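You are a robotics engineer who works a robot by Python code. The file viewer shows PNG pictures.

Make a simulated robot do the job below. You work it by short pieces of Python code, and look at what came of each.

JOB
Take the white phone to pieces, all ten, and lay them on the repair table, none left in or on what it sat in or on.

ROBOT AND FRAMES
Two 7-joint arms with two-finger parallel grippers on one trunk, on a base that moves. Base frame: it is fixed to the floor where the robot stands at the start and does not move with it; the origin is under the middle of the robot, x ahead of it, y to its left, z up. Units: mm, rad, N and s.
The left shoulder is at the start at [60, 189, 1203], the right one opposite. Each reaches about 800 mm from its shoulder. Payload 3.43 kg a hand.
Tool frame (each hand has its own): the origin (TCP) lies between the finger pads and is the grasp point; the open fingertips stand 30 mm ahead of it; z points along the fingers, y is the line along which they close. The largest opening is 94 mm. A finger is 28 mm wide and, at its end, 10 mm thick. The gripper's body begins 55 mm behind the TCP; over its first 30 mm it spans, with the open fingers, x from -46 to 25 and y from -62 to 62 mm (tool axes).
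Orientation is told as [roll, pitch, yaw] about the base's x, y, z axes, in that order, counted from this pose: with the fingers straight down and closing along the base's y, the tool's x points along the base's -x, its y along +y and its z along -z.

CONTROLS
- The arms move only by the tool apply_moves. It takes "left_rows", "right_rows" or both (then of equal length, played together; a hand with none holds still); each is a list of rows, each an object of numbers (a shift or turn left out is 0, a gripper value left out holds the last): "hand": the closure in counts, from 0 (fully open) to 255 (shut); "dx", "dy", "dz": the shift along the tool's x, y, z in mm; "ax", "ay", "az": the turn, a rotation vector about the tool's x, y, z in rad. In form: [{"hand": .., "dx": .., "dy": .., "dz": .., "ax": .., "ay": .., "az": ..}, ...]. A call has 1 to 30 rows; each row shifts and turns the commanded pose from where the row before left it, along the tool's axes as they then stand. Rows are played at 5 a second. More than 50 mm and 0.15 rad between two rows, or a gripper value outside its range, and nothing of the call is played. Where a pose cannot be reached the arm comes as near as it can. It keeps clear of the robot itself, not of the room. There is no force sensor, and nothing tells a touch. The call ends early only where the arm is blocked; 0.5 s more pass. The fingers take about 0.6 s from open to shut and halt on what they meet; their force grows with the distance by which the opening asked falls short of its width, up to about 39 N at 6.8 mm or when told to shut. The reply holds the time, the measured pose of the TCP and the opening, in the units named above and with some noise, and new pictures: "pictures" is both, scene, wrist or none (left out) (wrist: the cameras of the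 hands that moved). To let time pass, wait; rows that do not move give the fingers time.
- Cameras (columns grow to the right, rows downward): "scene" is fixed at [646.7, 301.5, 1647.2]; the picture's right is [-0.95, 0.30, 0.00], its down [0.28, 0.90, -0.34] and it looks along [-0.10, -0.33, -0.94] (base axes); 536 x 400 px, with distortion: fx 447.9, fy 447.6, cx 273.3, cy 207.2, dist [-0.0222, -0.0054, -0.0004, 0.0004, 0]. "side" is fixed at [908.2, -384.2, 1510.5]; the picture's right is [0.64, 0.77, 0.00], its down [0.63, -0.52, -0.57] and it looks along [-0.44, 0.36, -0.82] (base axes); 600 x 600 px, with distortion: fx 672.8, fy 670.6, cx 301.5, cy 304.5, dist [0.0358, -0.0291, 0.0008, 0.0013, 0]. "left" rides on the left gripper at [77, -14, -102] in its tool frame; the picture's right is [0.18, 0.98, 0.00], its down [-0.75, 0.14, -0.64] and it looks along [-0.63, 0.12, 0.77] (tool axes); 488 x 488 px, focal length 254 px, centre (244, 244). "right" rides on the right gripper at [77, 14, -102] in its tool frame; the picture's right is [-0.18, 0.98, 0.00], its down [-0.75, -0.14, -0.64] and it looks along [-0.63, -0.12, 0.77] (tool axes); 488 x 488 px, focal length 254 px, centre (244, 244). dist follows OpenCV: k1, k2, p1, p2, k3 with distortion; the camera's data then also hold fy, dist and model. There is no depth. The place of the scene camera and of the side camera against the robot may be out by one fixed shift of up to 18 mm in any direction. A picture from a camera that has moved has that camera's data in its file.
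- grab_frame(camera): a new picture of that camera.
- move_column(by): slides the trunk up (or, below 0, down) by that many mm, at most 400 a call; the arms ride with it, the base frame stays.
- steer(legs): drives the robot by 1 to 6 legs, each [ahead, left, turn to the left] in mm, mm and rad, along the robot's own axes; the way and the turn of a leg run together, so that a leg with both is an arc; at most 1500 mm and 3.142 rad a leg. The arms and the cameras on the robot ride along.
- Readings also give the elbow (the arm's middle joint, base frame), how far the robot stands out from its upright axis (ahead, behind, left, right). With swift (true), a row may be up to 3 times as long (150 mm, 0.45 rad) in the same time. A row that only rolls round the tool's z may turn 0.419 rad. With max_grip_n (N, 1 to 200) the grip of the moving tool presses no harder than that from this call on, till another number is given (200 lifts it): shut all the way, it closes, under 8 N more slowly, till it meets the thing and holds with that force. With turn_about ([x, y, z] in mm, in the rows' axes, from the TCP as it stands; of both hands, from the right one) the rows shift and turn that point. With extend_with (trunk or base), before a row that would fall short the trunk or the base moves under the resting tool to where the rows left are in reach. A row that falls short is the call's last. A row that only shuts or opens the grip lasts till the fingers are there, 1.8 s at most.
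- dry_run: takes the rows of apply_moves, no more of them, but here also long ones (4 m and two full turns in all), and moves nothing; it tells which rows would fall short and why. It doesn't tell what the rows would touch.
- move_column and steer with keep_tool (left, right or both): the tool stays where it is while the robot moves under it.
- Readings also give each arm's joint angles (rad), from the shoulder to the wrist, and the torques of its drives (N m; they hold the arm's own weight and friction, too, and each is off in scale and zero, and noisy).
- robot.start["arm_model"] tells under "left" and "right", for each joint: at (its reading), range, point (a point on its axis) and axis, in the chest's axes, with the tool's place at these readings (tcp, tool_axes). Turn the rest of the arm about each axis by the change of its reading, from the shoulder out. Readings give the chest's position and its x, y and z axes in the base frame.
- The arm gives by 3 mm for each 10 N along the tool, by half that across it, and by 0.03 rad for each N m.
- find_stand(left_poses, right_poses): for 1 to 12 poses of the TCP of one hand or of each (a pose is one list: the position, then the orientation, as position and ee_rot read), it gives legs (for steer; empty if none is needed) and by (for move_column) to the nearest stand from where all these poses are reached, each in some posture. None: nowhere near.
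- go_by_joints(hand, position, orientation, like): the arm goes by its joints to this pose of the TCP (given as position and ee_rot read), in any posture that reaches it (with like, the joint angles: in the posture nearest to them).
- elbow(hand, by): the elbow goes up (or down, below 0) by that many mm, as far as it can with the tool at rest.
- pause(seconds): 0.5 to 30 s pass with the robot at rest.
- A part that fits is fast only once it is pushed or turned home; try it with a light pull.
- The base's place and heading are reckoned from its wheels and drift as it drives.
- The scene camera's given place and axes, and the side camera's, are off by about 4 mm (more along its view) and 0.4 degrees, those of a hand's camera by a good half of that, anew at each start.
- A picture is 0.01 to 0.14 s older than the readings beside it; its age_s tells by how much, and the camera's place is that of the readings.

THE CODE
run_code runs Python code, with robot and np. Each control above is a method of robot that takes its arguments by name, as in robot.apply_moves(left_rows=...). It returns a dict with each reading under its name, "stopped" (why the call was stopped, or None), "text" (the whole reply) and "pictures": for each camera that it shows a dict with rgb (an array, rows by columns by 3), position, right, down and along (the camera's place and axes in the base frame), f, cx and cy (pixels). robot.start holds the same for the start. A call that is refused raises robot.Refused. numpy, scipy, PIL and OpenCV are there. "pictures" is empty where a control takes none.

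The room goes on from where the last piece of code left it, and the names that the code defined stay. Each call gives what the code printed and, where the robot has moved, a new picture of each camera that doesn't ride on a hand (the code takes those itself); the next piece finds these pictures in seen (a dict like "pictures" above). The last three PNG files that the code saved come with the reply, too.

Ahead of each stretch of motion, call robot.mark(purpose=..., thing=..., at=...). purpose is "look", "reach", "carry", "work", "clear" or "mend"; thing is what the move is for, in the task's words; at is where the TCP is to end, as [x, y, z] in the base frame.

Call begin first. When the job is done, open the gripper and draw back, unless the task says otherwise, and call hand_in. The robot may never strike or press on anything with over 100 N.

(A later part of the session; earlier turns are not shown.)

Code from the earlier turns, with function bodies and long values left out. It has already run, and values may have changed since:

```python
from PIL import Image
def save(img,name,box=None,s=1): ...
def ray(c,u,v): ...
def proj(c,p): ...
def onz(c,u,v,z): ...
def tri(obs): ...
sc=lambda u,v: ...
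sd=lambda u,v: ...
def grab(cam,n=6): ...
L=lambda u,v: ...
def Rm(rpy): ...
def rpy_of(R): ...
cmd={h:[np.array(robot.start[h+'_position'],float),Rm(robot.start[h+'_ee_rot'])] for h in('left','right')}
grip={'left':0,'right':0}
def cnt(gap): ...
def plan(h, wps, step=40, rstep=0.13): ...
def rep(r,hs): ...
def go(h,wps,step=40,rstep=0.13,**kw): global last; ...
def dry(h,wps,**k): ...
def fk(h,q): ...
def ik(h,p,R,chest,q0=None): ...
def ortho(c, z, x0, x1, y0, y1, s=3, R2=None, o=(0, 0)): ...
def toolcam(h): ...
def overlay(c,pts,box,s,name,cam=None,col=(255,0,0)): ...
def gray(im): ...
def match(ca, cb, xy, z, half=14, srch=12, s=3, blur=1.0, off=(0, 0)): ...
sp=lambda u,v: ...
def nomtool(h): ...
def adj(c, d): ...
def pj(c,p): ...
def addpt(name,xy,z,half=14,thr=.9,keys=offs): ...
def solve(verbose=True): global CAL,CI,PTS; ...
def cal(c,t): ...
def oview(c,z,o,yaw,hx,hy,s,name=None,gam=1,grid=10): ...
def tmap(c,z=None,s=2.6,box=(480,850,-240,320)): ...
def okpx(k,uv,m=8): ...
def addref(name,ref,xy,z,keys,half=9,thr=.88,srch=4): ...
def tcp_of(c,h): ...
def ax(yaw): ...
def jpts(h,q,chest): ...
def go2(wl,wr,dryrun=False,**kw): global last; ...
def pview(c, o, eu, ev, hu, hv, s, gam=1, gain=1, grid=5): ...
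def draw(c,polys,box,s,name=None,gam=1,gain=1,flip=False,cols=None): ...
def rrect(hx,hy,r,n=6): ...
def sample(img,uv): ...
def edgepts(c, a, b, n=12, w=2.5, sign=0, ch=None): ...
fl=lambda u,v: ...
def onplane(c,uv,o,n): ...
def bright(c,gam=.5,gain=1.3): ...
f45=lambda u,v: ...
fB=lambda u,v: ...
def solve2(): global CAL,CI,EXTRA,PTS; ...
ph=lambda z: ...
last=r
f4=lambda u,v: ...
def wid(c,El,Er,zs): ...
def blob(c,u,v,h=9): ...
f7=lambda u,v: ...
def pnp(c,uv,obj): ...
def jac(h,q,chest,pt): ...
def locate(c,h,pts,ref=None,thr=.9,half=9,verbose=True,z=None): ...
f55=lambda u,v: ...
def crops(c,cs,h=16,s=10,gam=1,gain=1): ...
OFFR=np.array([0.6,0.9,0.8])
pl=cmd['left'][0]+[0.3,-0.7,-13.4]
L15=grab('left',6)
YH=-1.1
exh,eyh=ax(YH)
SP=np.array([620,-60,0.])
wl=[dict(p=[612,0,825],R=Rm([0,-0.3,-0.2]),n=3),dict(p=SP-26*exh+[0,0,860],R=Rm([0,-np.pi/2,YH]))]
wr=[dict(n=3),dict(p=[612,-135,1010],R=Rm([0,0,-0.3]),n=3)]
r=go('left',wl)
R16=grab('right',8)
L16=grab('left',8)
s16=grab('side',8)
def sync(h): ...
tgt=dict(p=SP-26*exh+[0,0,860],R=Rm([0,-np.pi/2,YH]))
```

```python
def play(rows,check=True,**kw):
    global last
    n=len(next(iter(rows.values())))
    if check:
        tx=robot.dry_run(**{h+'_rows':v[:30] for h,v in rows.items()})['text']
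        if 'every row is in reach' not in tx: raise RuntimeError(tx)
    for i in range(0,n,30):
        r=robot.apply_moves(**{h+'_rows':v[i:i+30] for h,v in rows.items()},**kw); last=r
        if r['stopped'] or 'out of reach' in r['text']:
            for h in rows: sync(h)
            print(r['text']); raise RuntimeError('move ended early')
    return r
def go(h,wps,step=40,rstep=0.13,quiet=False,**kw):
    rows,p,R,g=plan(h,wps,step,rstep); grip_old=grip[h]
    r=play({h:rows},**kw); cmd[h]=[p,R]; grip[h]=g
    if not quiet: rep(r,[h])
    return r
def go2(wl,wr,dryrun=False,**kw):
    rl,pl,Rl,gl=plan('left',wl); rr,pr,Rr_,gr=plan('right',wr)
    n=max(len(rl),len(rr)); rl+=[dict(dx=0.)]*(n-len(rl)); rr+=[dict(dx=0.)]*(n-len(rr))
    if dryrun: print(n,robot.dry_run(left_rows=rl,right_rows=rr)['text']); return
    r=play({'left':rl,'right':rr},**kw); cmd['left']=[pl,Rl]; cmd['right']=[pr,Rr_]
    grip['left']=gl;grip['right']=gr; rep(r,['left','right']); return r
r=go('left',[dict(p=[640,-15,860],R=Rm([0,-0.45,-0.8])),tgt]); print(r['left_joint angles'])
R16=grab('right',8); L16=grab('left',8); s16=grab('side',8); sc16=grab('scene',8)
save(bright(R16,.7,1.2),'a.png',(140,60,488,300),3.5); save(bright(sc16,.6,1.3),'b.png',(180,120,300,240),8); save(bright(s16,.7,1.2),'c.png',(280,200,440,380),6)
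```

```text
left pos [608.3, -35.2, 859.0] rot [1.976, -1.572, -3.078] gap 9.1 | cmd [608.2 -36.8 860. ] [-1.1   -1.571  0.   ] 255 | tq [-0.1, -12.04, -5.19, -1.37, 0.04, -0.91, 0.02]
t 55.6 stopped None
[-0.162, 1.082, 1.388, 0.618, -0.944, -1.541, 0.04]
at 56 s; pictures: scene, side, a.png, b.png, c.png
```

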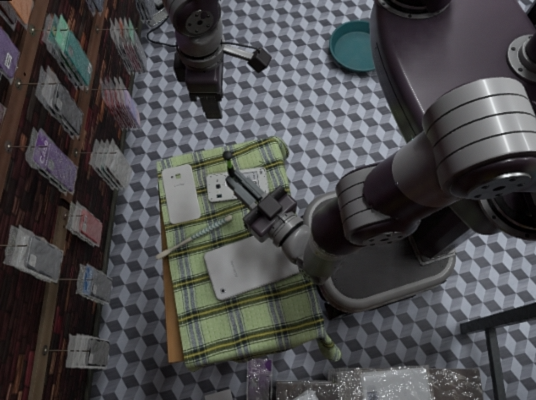

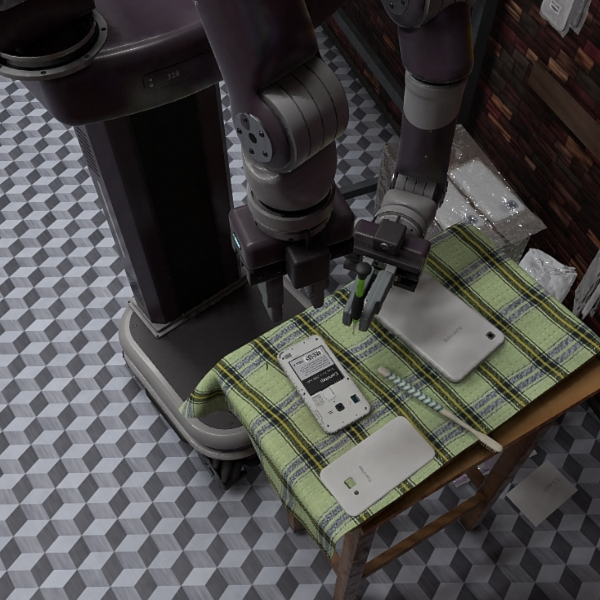

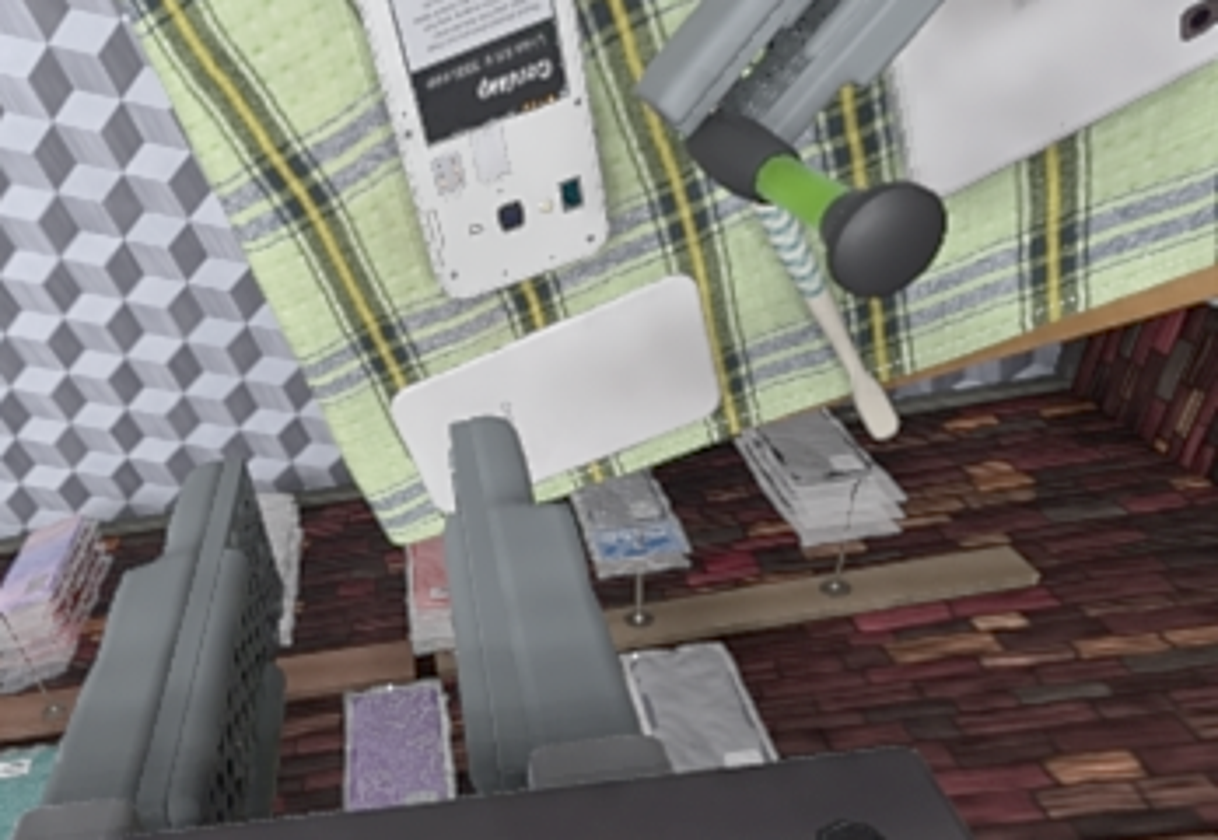

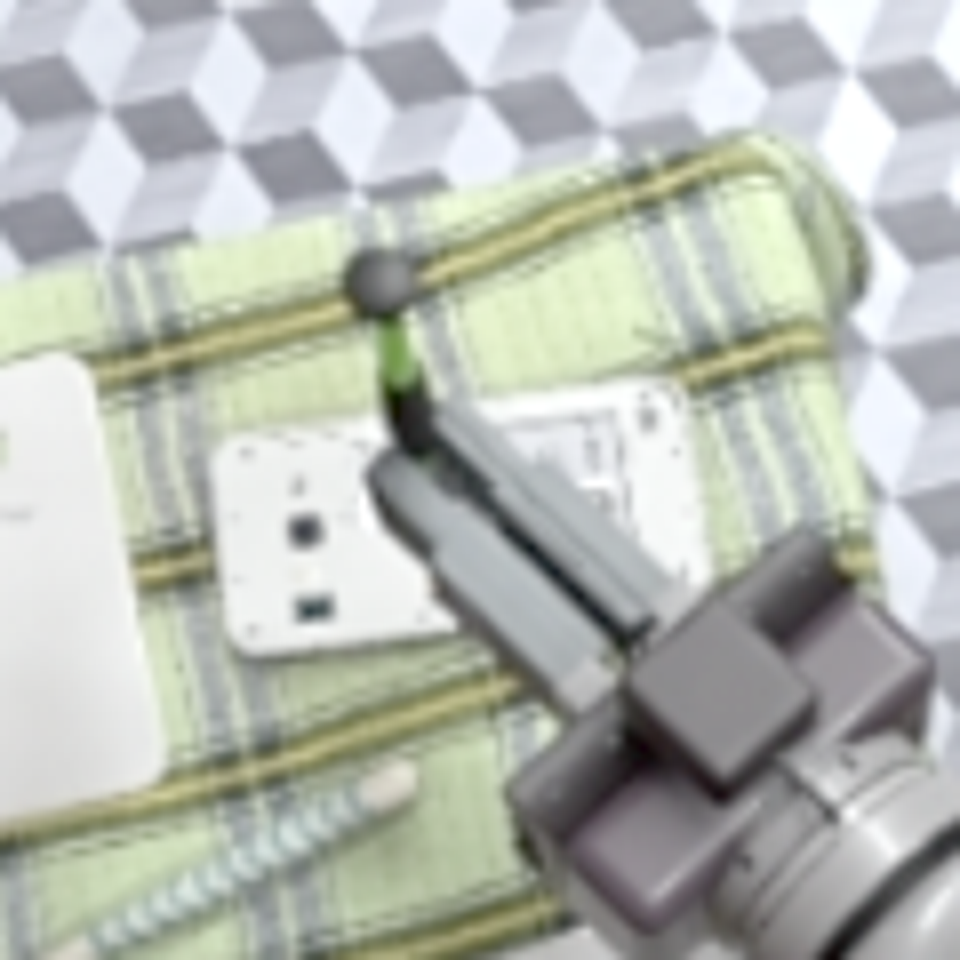

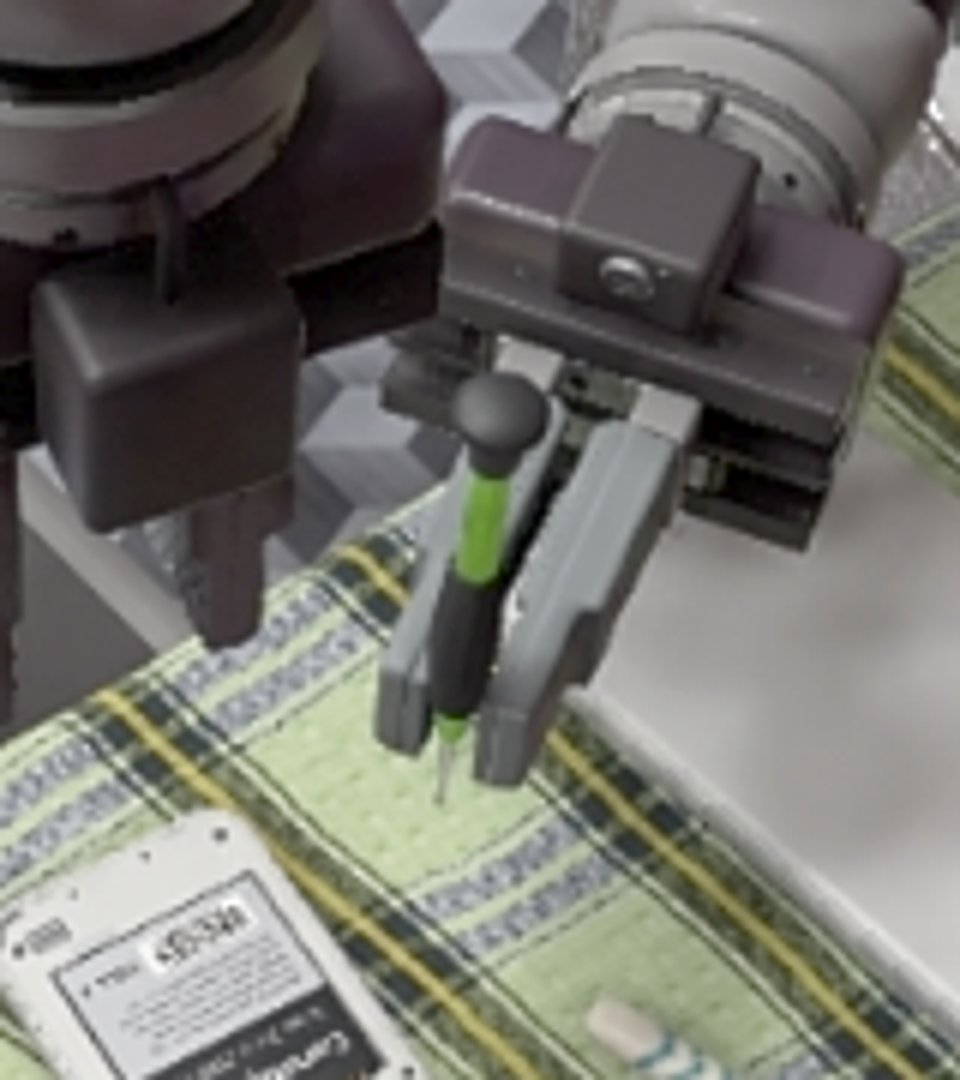

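```python
cR16=locate(R16,'right',[(x,y) for x in range(560,700,7) for y in list(range(-200,-145,7))+list(range(-55,-35,6))],thr=.93)
cs16=cal(s16,'side'); csc16=cal(sc16,'scene'); cL16=cal(L16,'left')
def at(c,box,s): return lambda u,v:(c,box[0]+(u+.5)/s-.5,box[1]+(v+.5)/s-.5)
a_=at(cR16,(140,60),3.5); b_=at(csc16,(180,120),8); c_=at(cs16,(280,200),6)
print('cap',tri([a_(883,238),b_(383,285),c_(499,413)]))
print('junction',tri([a_(776,178),b_(402,380),c_(477,570)]))
save(bright(L16,.6,1.3),'b.png',(200,130,300,230),10)
print(tcp_of(cL16,'left')[0])
```

```text
131 pts rms 0.58 tcp [ 617.02 -148.35 1002.27] [ 0.0021  0.0018 -0.2999] given [ 617.7  -148.06 1001.65] tips over table 241.57
cap (array([620.4, -57.5, 955.6]), [0.8, 0.5, 0.4])
junction (array([620.9, -57.8, 908.8]), [0.5, 0.3, 0.7])
[607.61340265 -36.44258744 859.00350667]
at 56 s; pictures: b.png
```

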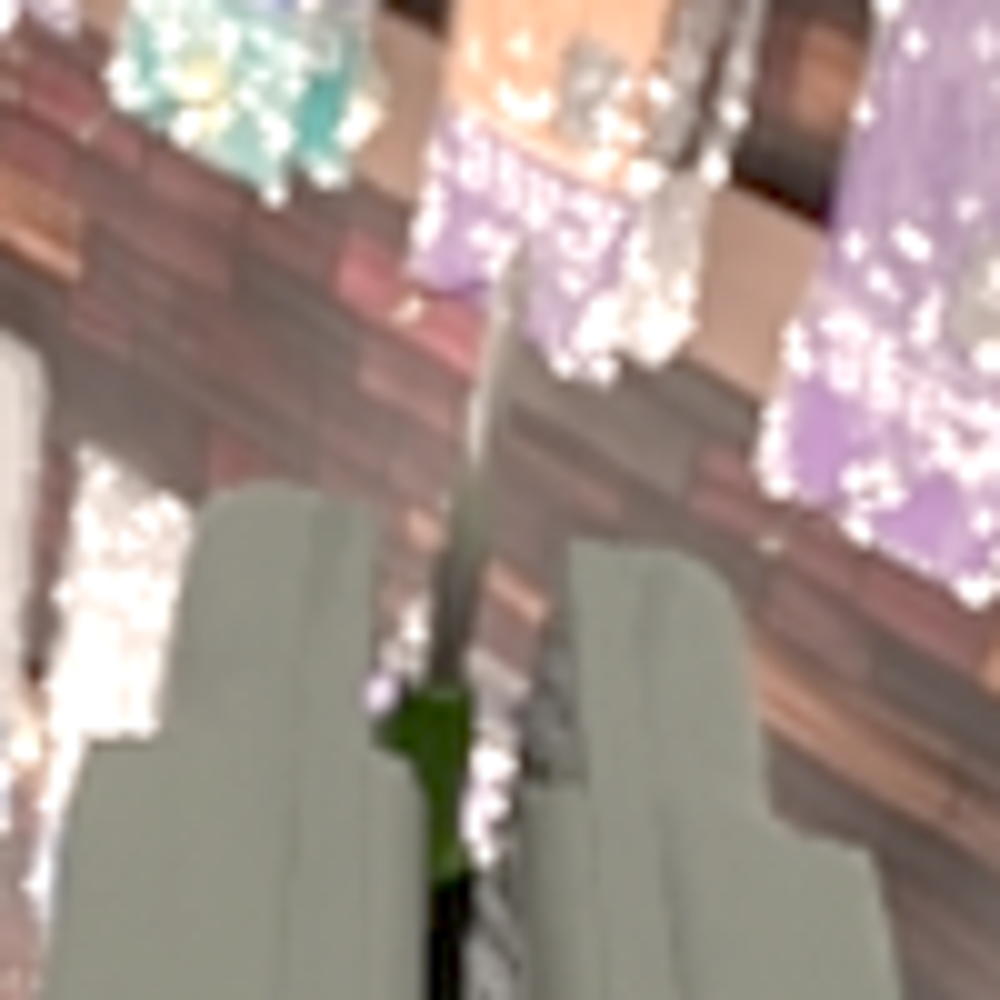

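```python
d_=at(cL16,(200,130),10)
print('tip',tri([d_(524,235),c_(439,806)]),'cone end',tri([d_(437,700),c_(452,738)]))
YR=0.47
robot.mark(purpose='reach',thing='screwdriver',at=[620,-58,906])
r=go('right',[dict(p=[620.5,-100,1002],R=Rm([0,0,0.15]),n=3),dict(p=np.array([620.6,-57.8,998])-OFFR,R=Rm([0,0,YR]),g=cnt(28),n=3)])
R17=grab('right',8); L17=grab('left',8); s17=grab('side',8); sc17=grab('scene',8)
save(bright(R17,.7,1.2),'a.png',(170,60,320,260),5.5); save(bright(s17,.7,1.2),'c.png',(300,190,420,350),6)
```

```text
tip (array([619.3, -60.1, 827.4]), [0.5, 0.5]) cone end (array([621.1, -61.4, 856.2]), [0.9, 0.9])
right pos [620.9, -58.2, 999.1] rot [0.003, -0.001, 0.474] gap 27.7 | cmd [620.  -58.7 997.2] [0.   0.   0.47] 179 | tq [0.87, -12.61, -7.2, -3.56, 0.02, -0.13, -0.07]
t 57.5 stopped None
at 57 s; pictures: scene, side, a.png, c.png
```

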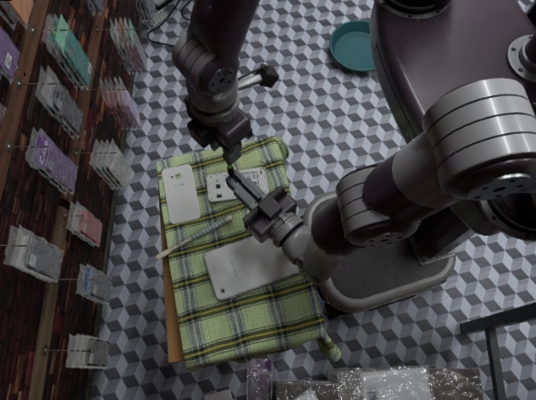

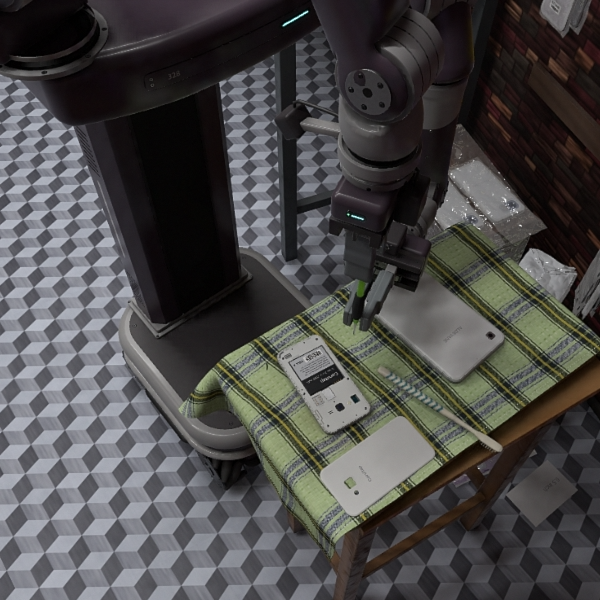

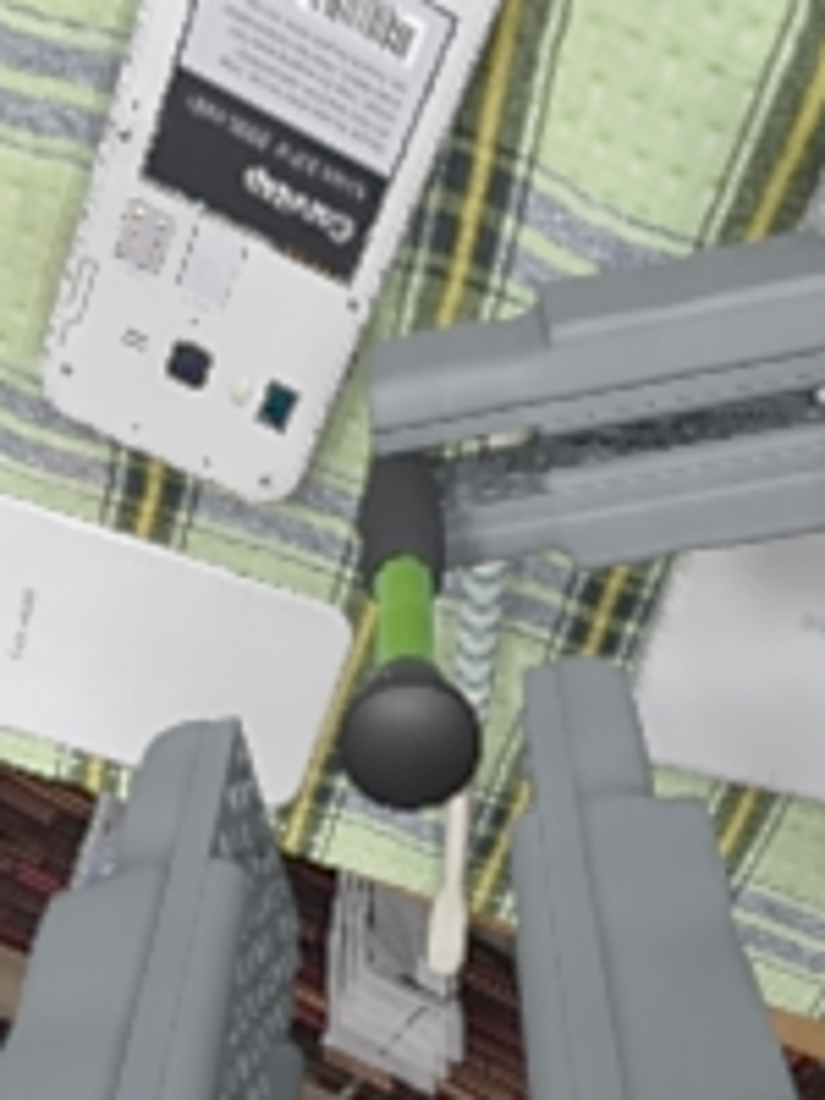

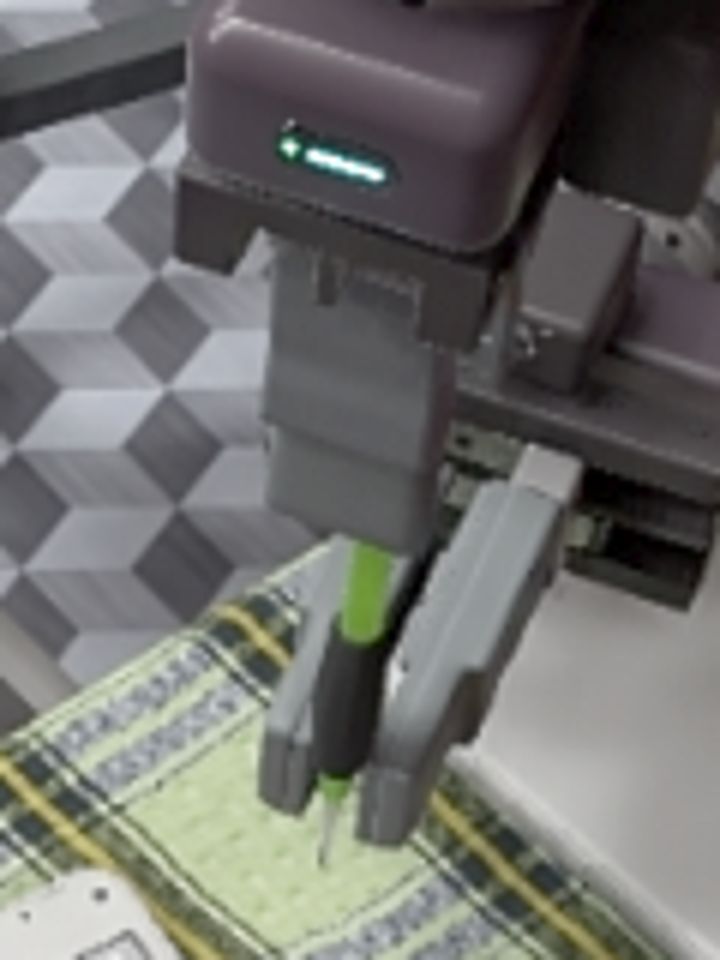

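```python
cR17=locate(R17,'right',[(x,y) for x in range(540,720,7) for y in list(range(-200,-145,7))+list(range(-55,0,6))],thr=.93)
pR,RR=tcp_of(cR17,'right')
e_=at(cR17,(170,60),5.5)
cap=tri([a_(883,238),e_(410,737)]); print('cap',cap,RR.T@(cap[0]-pR))
cap=tri([a_(883,238),e_(410,737),b_(383,285),c_(499,413)]); print('cap',cap,RR.T@(cap[0]-pR))
PROF=np.array([(0,0),(2,1),(10,1.1),(16,1.7),(24,1.7),(24.1,2.9),(36,4.1),(36.1,4.7),(44,5.5),(52,6.1),(60,6.3),(68,6.1),(75,5.7),(80,5.0),(80.1,4),(112,4),(112.1,4.8),(121,5),(123,7.6),(126.5,7.6),(128,6),(129.3,0)])
def silh(c,tip,d):
    out=[]
    for s,r_ in PROF:
        p=tip+d*s; n=np.cross(d,p-c['position']); n/=np.linalg.norm(n); out+=[p+n*r_,p-n*r_]
    n=np.cross(d,[1,0,0]);n/=np.linalg.norm(n); m=np.cross(d,n)
    return out+[tip+d*126+7.6*(np.cos(a)*n+np.sin(a)*m) for a in np.linspace(0,6.28,16)]
tip=np.array([620.3,-59.6,828.3]); dd=np.array([620.5,-57.6,955.6])-tip; dd/=np.linalg.norm(dd)
ims=[draw(cR17,[silh(cR17,tip,dd)],(215,130,275,220),10,None,.7,1.2),draw(cR16,[silh(cR16,tip,dd)],(325,70,420,160),10,None,.7,1.2)]
Image.fromarray(np.hstack([np.array(i) for i in ims])).save('a.png')
ims=[draw(cs16,[silh(cs16,tip,dd)],(335,252,380,342),10,None,.7,1.2),draw(cL16,[silh(cL16,tip,dd)],(215,140,275,230),10,None,.7,1.2),draw(csc16,[silh(csc16,tip,dd)],(210,120,255,210),10,None,.7,1.2)]
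Image.fromarray(np.hstack([np.array(i) for i in ims])).save('b.png')
```

```text
144 pts rms 0.59 tcp [ 620.34  -58.86 1000.05] [ 0.0048 -0.0065  0.4736] given [622.78 -57.12 999.43] tips over table 239.35
cap (array([617.5, -58.6, 960.3]), [0.1, 0.1]) [ 2.6703058   1.33360918 39.74117189]
cap (array([620.3, -57.5, 955.4]), [0.8, 0.4, 0.6, 0.2]) [-0.29133985  1.01151331 44.65898739]
at 57 s; pictures: a.png, b.png
```

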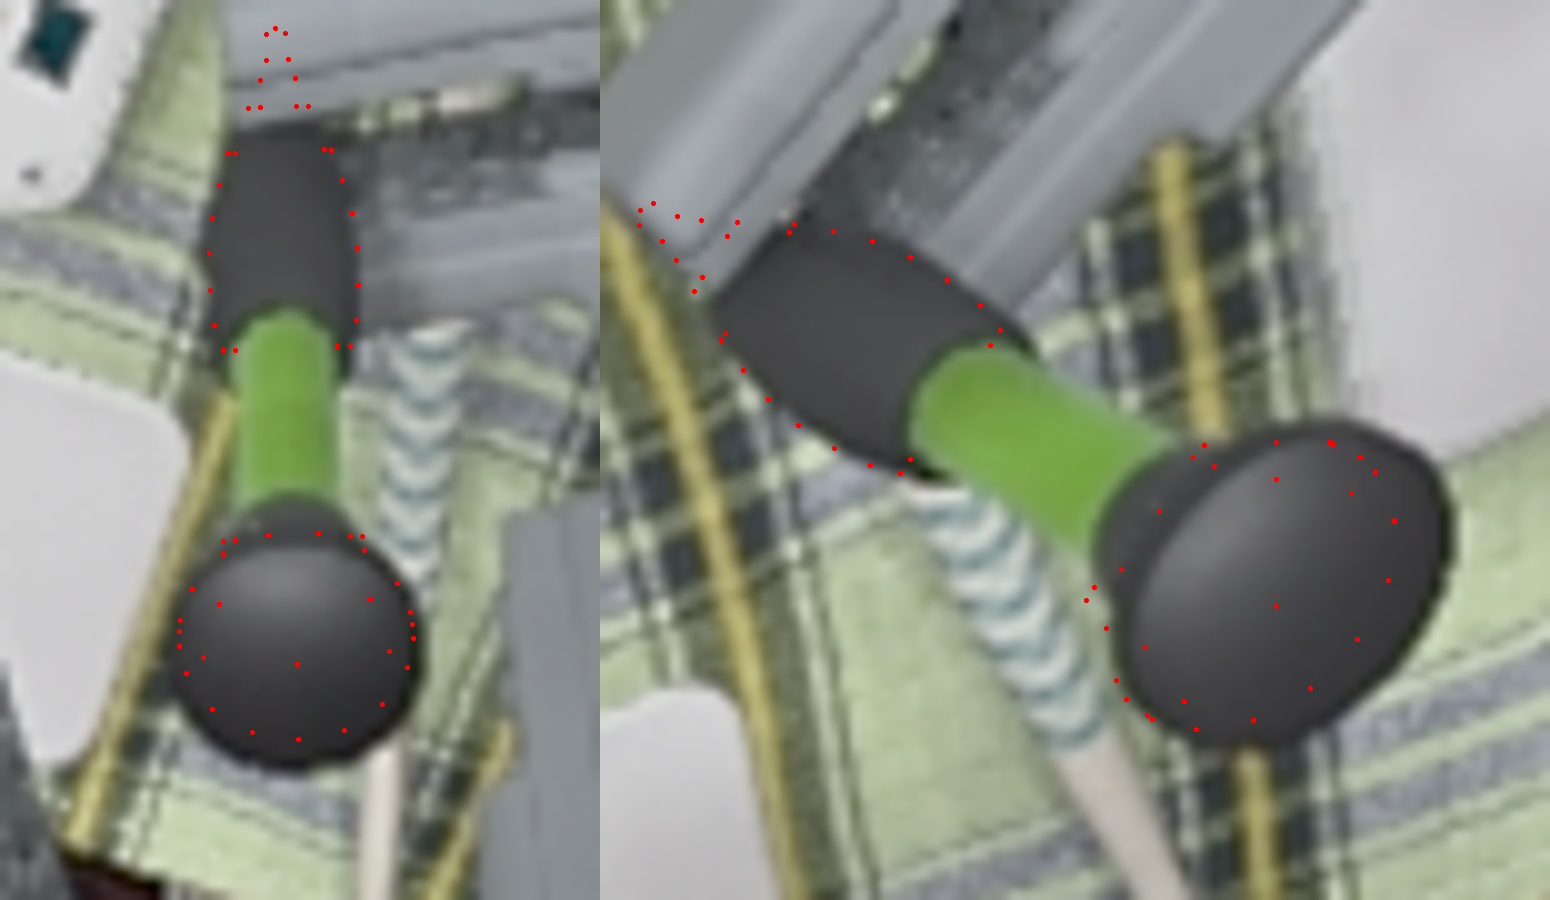

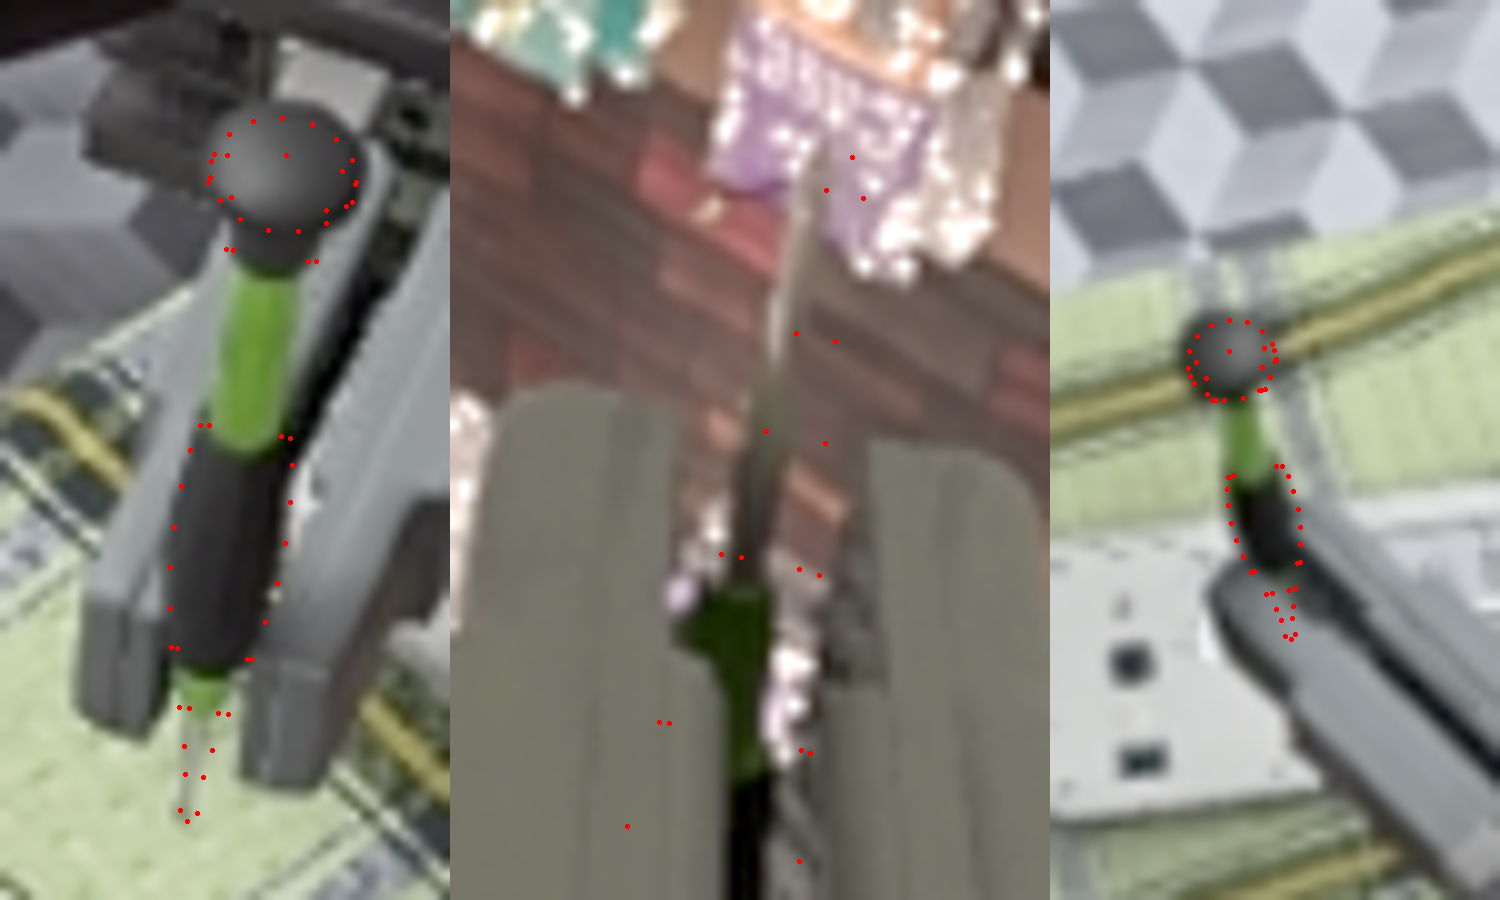

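```python
pr=cmd['right'][0]+[0,0.3,0]
r=go('right',[dict(p=[pr[0],pr[1],960],n=2),dict(p=[pr[0],pr[1],912],n=3)])
R18=grab('right',8); L18=grab('left',8); s18=grab('side',8)
cR18=locate(R18,'right',[(x,y) for x in range(540,720,7) for y in list(range(-200,-145,7))+list(range(-55,0,6))],thr=.93)
pR,RR=tcp_of(cR18,'right')
tips=[pR+RR@np.array([x,y,30]) for x in(-13.5,13.5) for y in(-24,-15,15,24)]
cL18=cal(L18,'left'); cs18=cal(s18,'side')
draw(cR18,[silh(cR18,tip,dd),tips],(185,130,305,290),7,'a.png',.7,1.2)
draw(cL18,[silh(cL18,tip,dd),tips],(180,140,320,300),7,'b.png',.6,1.3)
draw(cs18,[silh(cs18,tip,dd),tips],(315,240,400,345),10,'c.png',.6,1.3);
```

```text
right pos [620.3, -58.1, 911.7] rot [0.004, -0.001, 0.47] gap 27.7 | cmd [620.  -58.4 912. ] [0.   0.   0.47] 179 | tq [0.09, -14.04, -7.32, -2.9, -0.02, -0.14, 0.02]
t 58.9 stopped None
152 pts rms 0.61 tcp [619.67 -58.2  912.54] [ 0.0064 -0.0063  0.4704] given [620.09 -56.42 913.31] tips over table 151.84
at 59 s; pictures: scene, side, a.png, b.png, c.png
```

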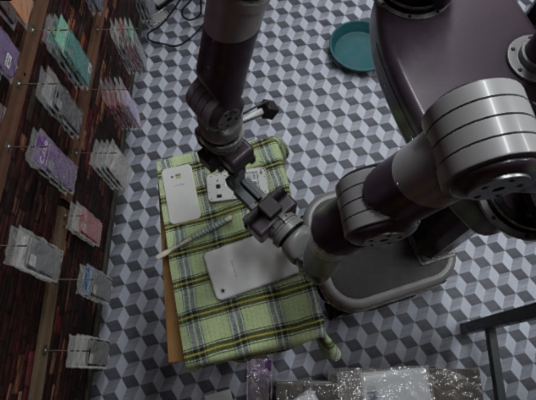

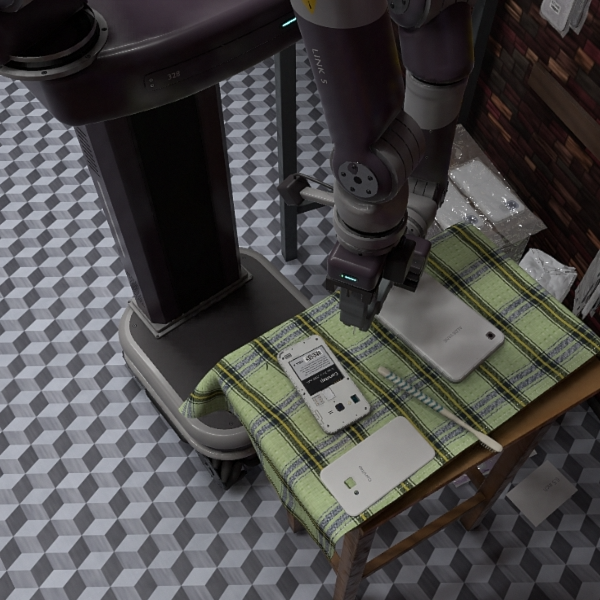

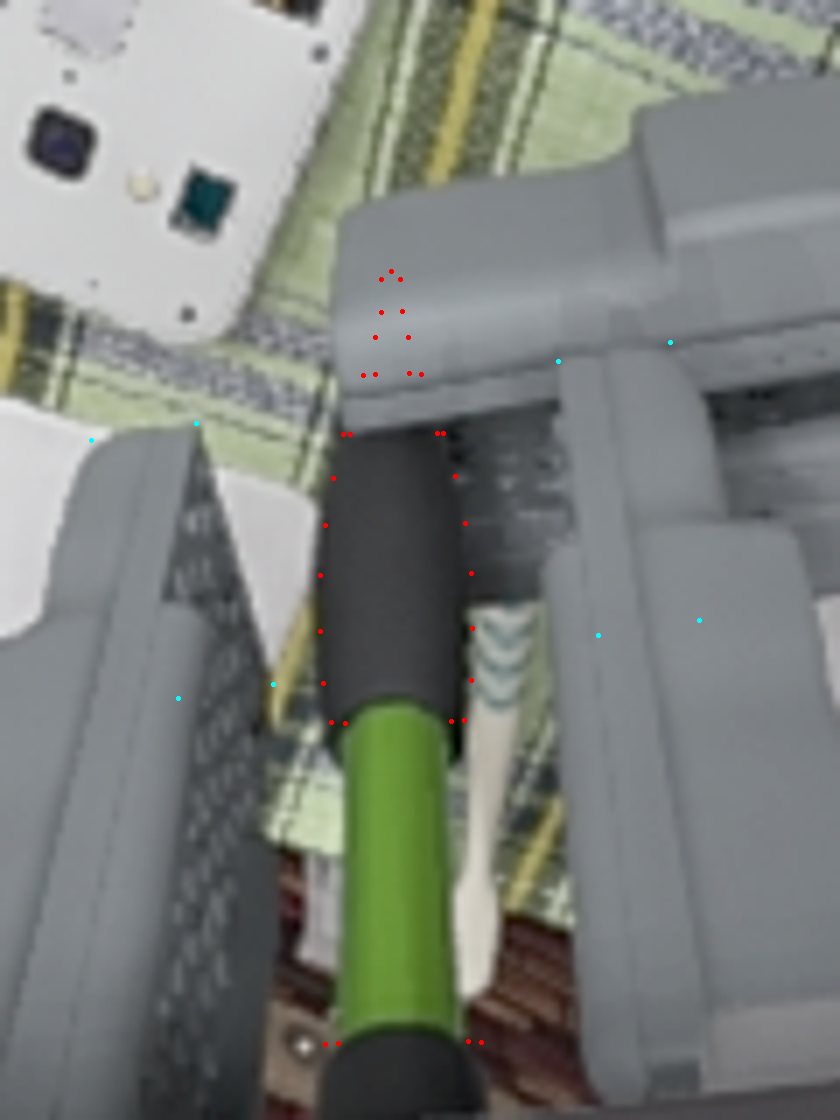

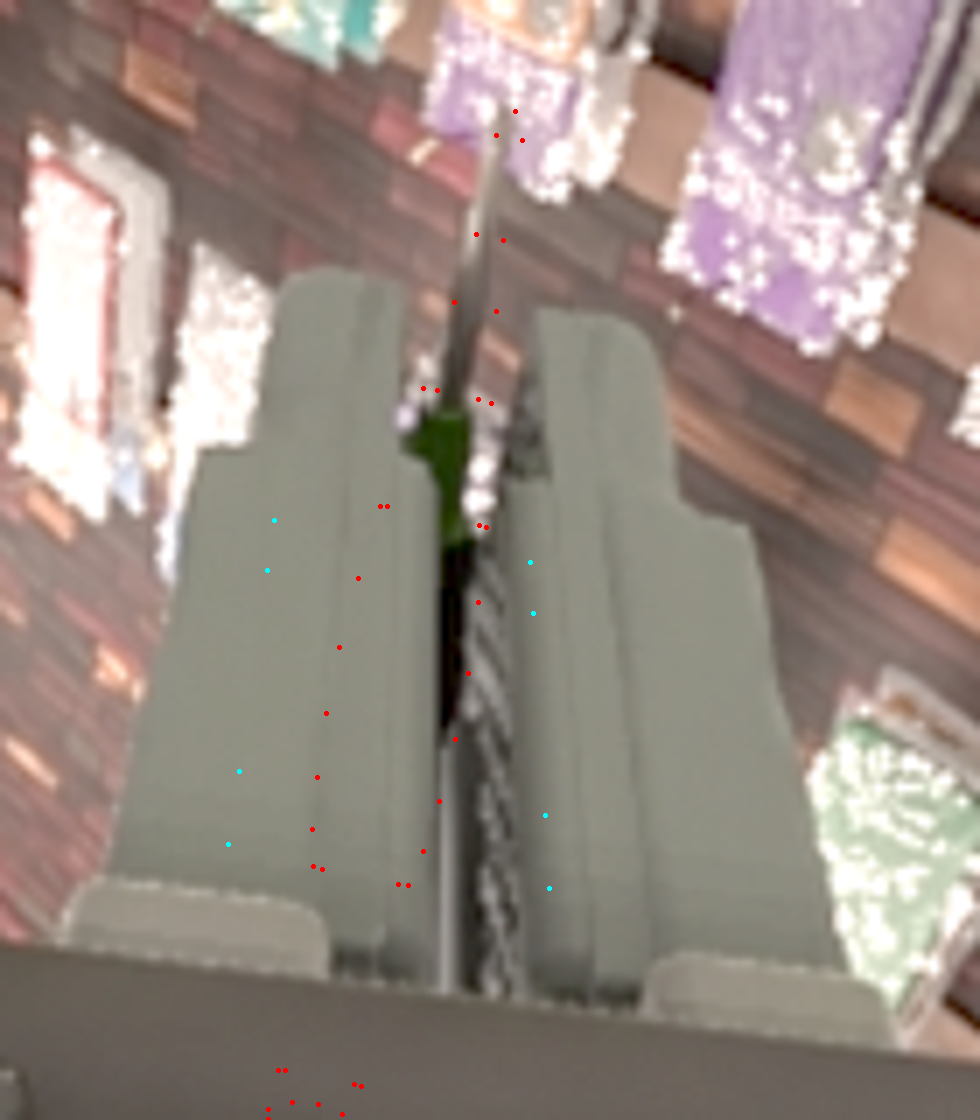

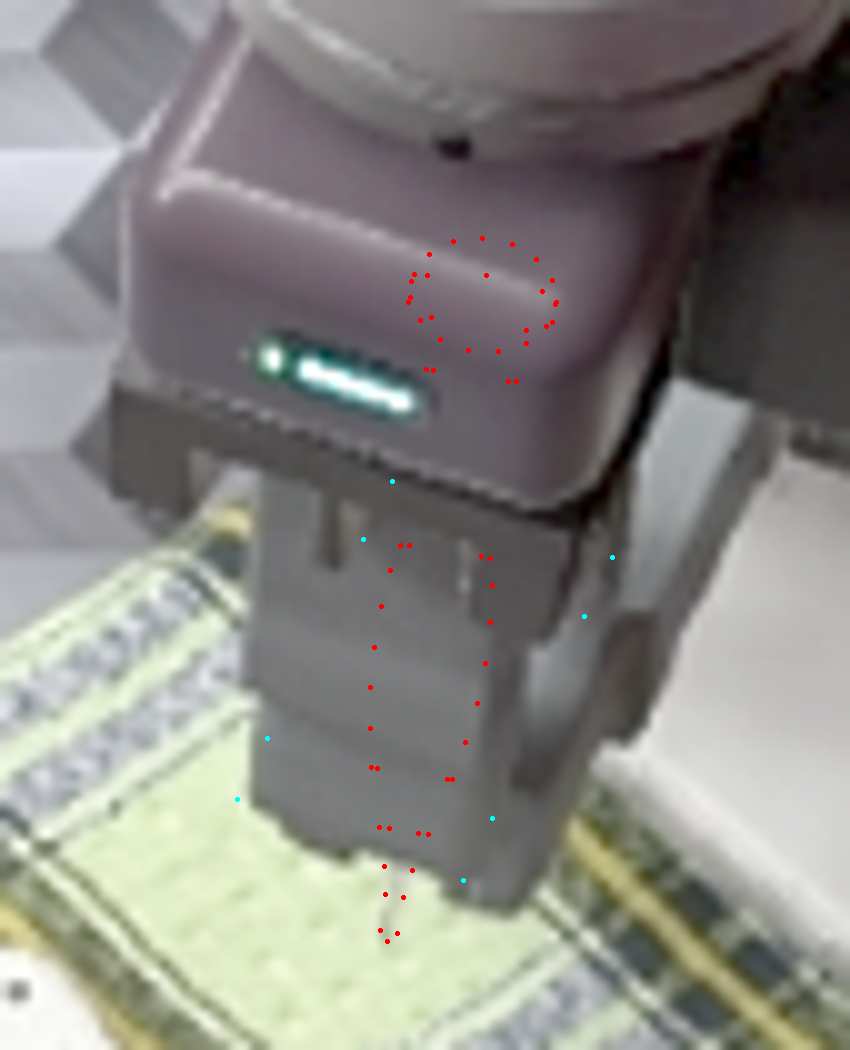

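```python
pr=cmd['right'][0]+[0.6,-0.1,-5.3]
r=go('right',[dict(p=pr,n=2,g=cnt(24)),dict(g=255)],max_grip_n=39); rep(r,['left'])
R19=grab('right',8); save(bright(R19,.7,1.2),'a.png',(185,130,305,290),7)
```

```text
right pos [621.1, -58.8, 907.0] rot [0.002, 0.003, 0.47] gap 11.0 | cmd [620.6 -58.5 906.7] [0.   0.   0.47] 255 | tq [0.01, -13.51, -7.19, -2.73, -0.03, -0.04, 0.02]
t 59.9 stopped None
left pos [608.7, -35.2, 858.8] rot [-0.493, -1.569, -0.612] gap 9.1 | cmd [608.2 -36.8 860. ] [-1.1   -1.571  0.   ] 255 | tq [0.05, -12.99, -5.06, -1.39, -0.02, -0.99, -0.06]
t 59.9 stopped None
at 60 s; pictures: scene, side, a.png
```

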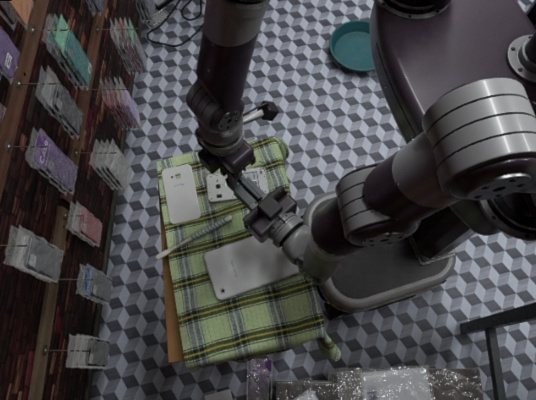

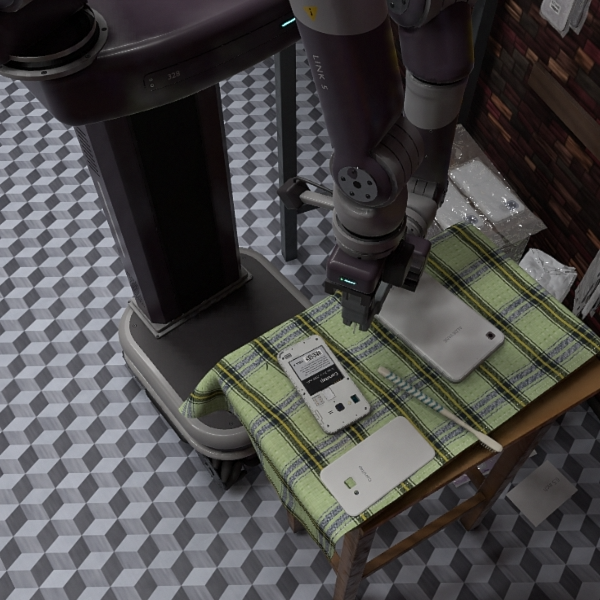

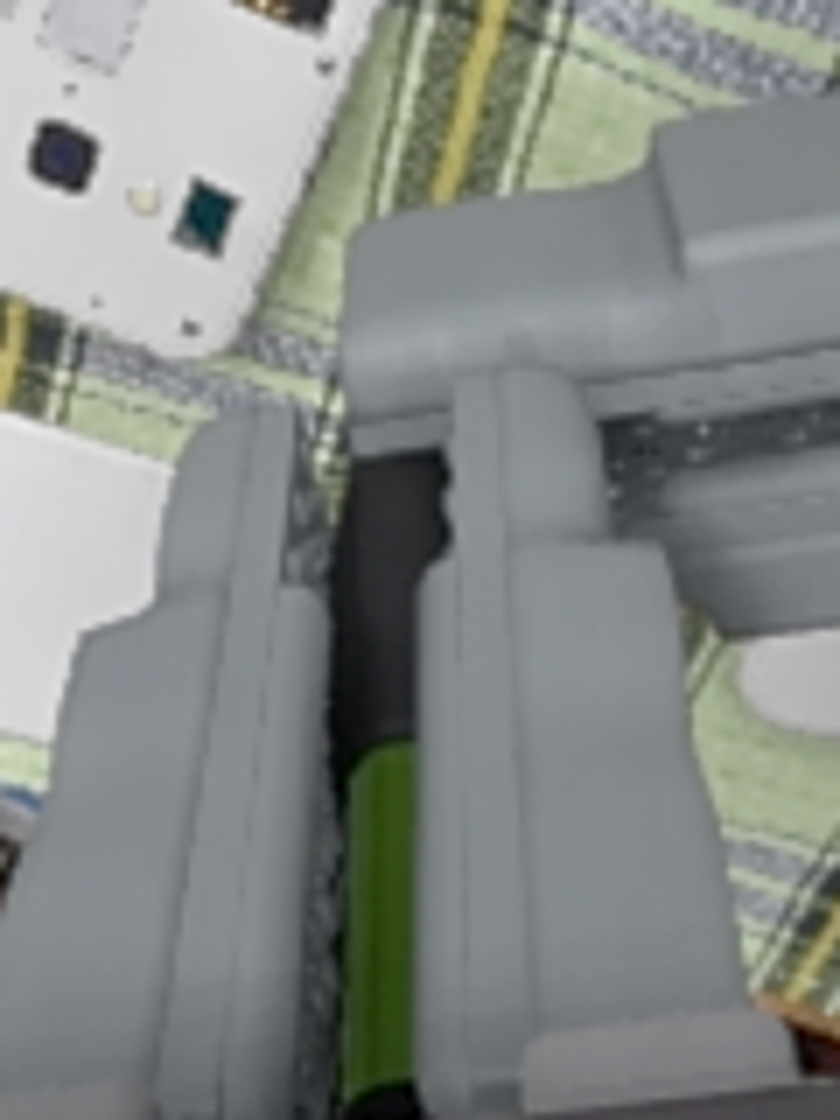

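```python
robot.mark(purpose='clear',thing='screwdriver',at=list(cmd['left'][0]-35*exh))
r=go('left',[dict(g=cnt(20)),dict(p=cmd['left'][0]-35*exh,g=cnt(50),n=2)])
R20=grab('right',12); L20=grab('left',12); s20=grab('side',8)
save(bright(R20,.8,1.1),'a.png',(210,150,280,220),14)
save(bright(L20,.6,1.3),'b.png',(180,120,320,300),6.5)
```

```text
left pos [592.5, -3.7, 859.3] rot [2.154, -1.567, 3.028] gap 50.2 | cmd [592.3  -5.6 860. ] [-1.1   -1.571  0.   ] 119 | tq [0.31, -11.96, -4.3, -0.91, -0.13, -0.97, -0.01]
t 61.2 stopped None
at 61 s; pictures: scene, side, a.png, b.png
```

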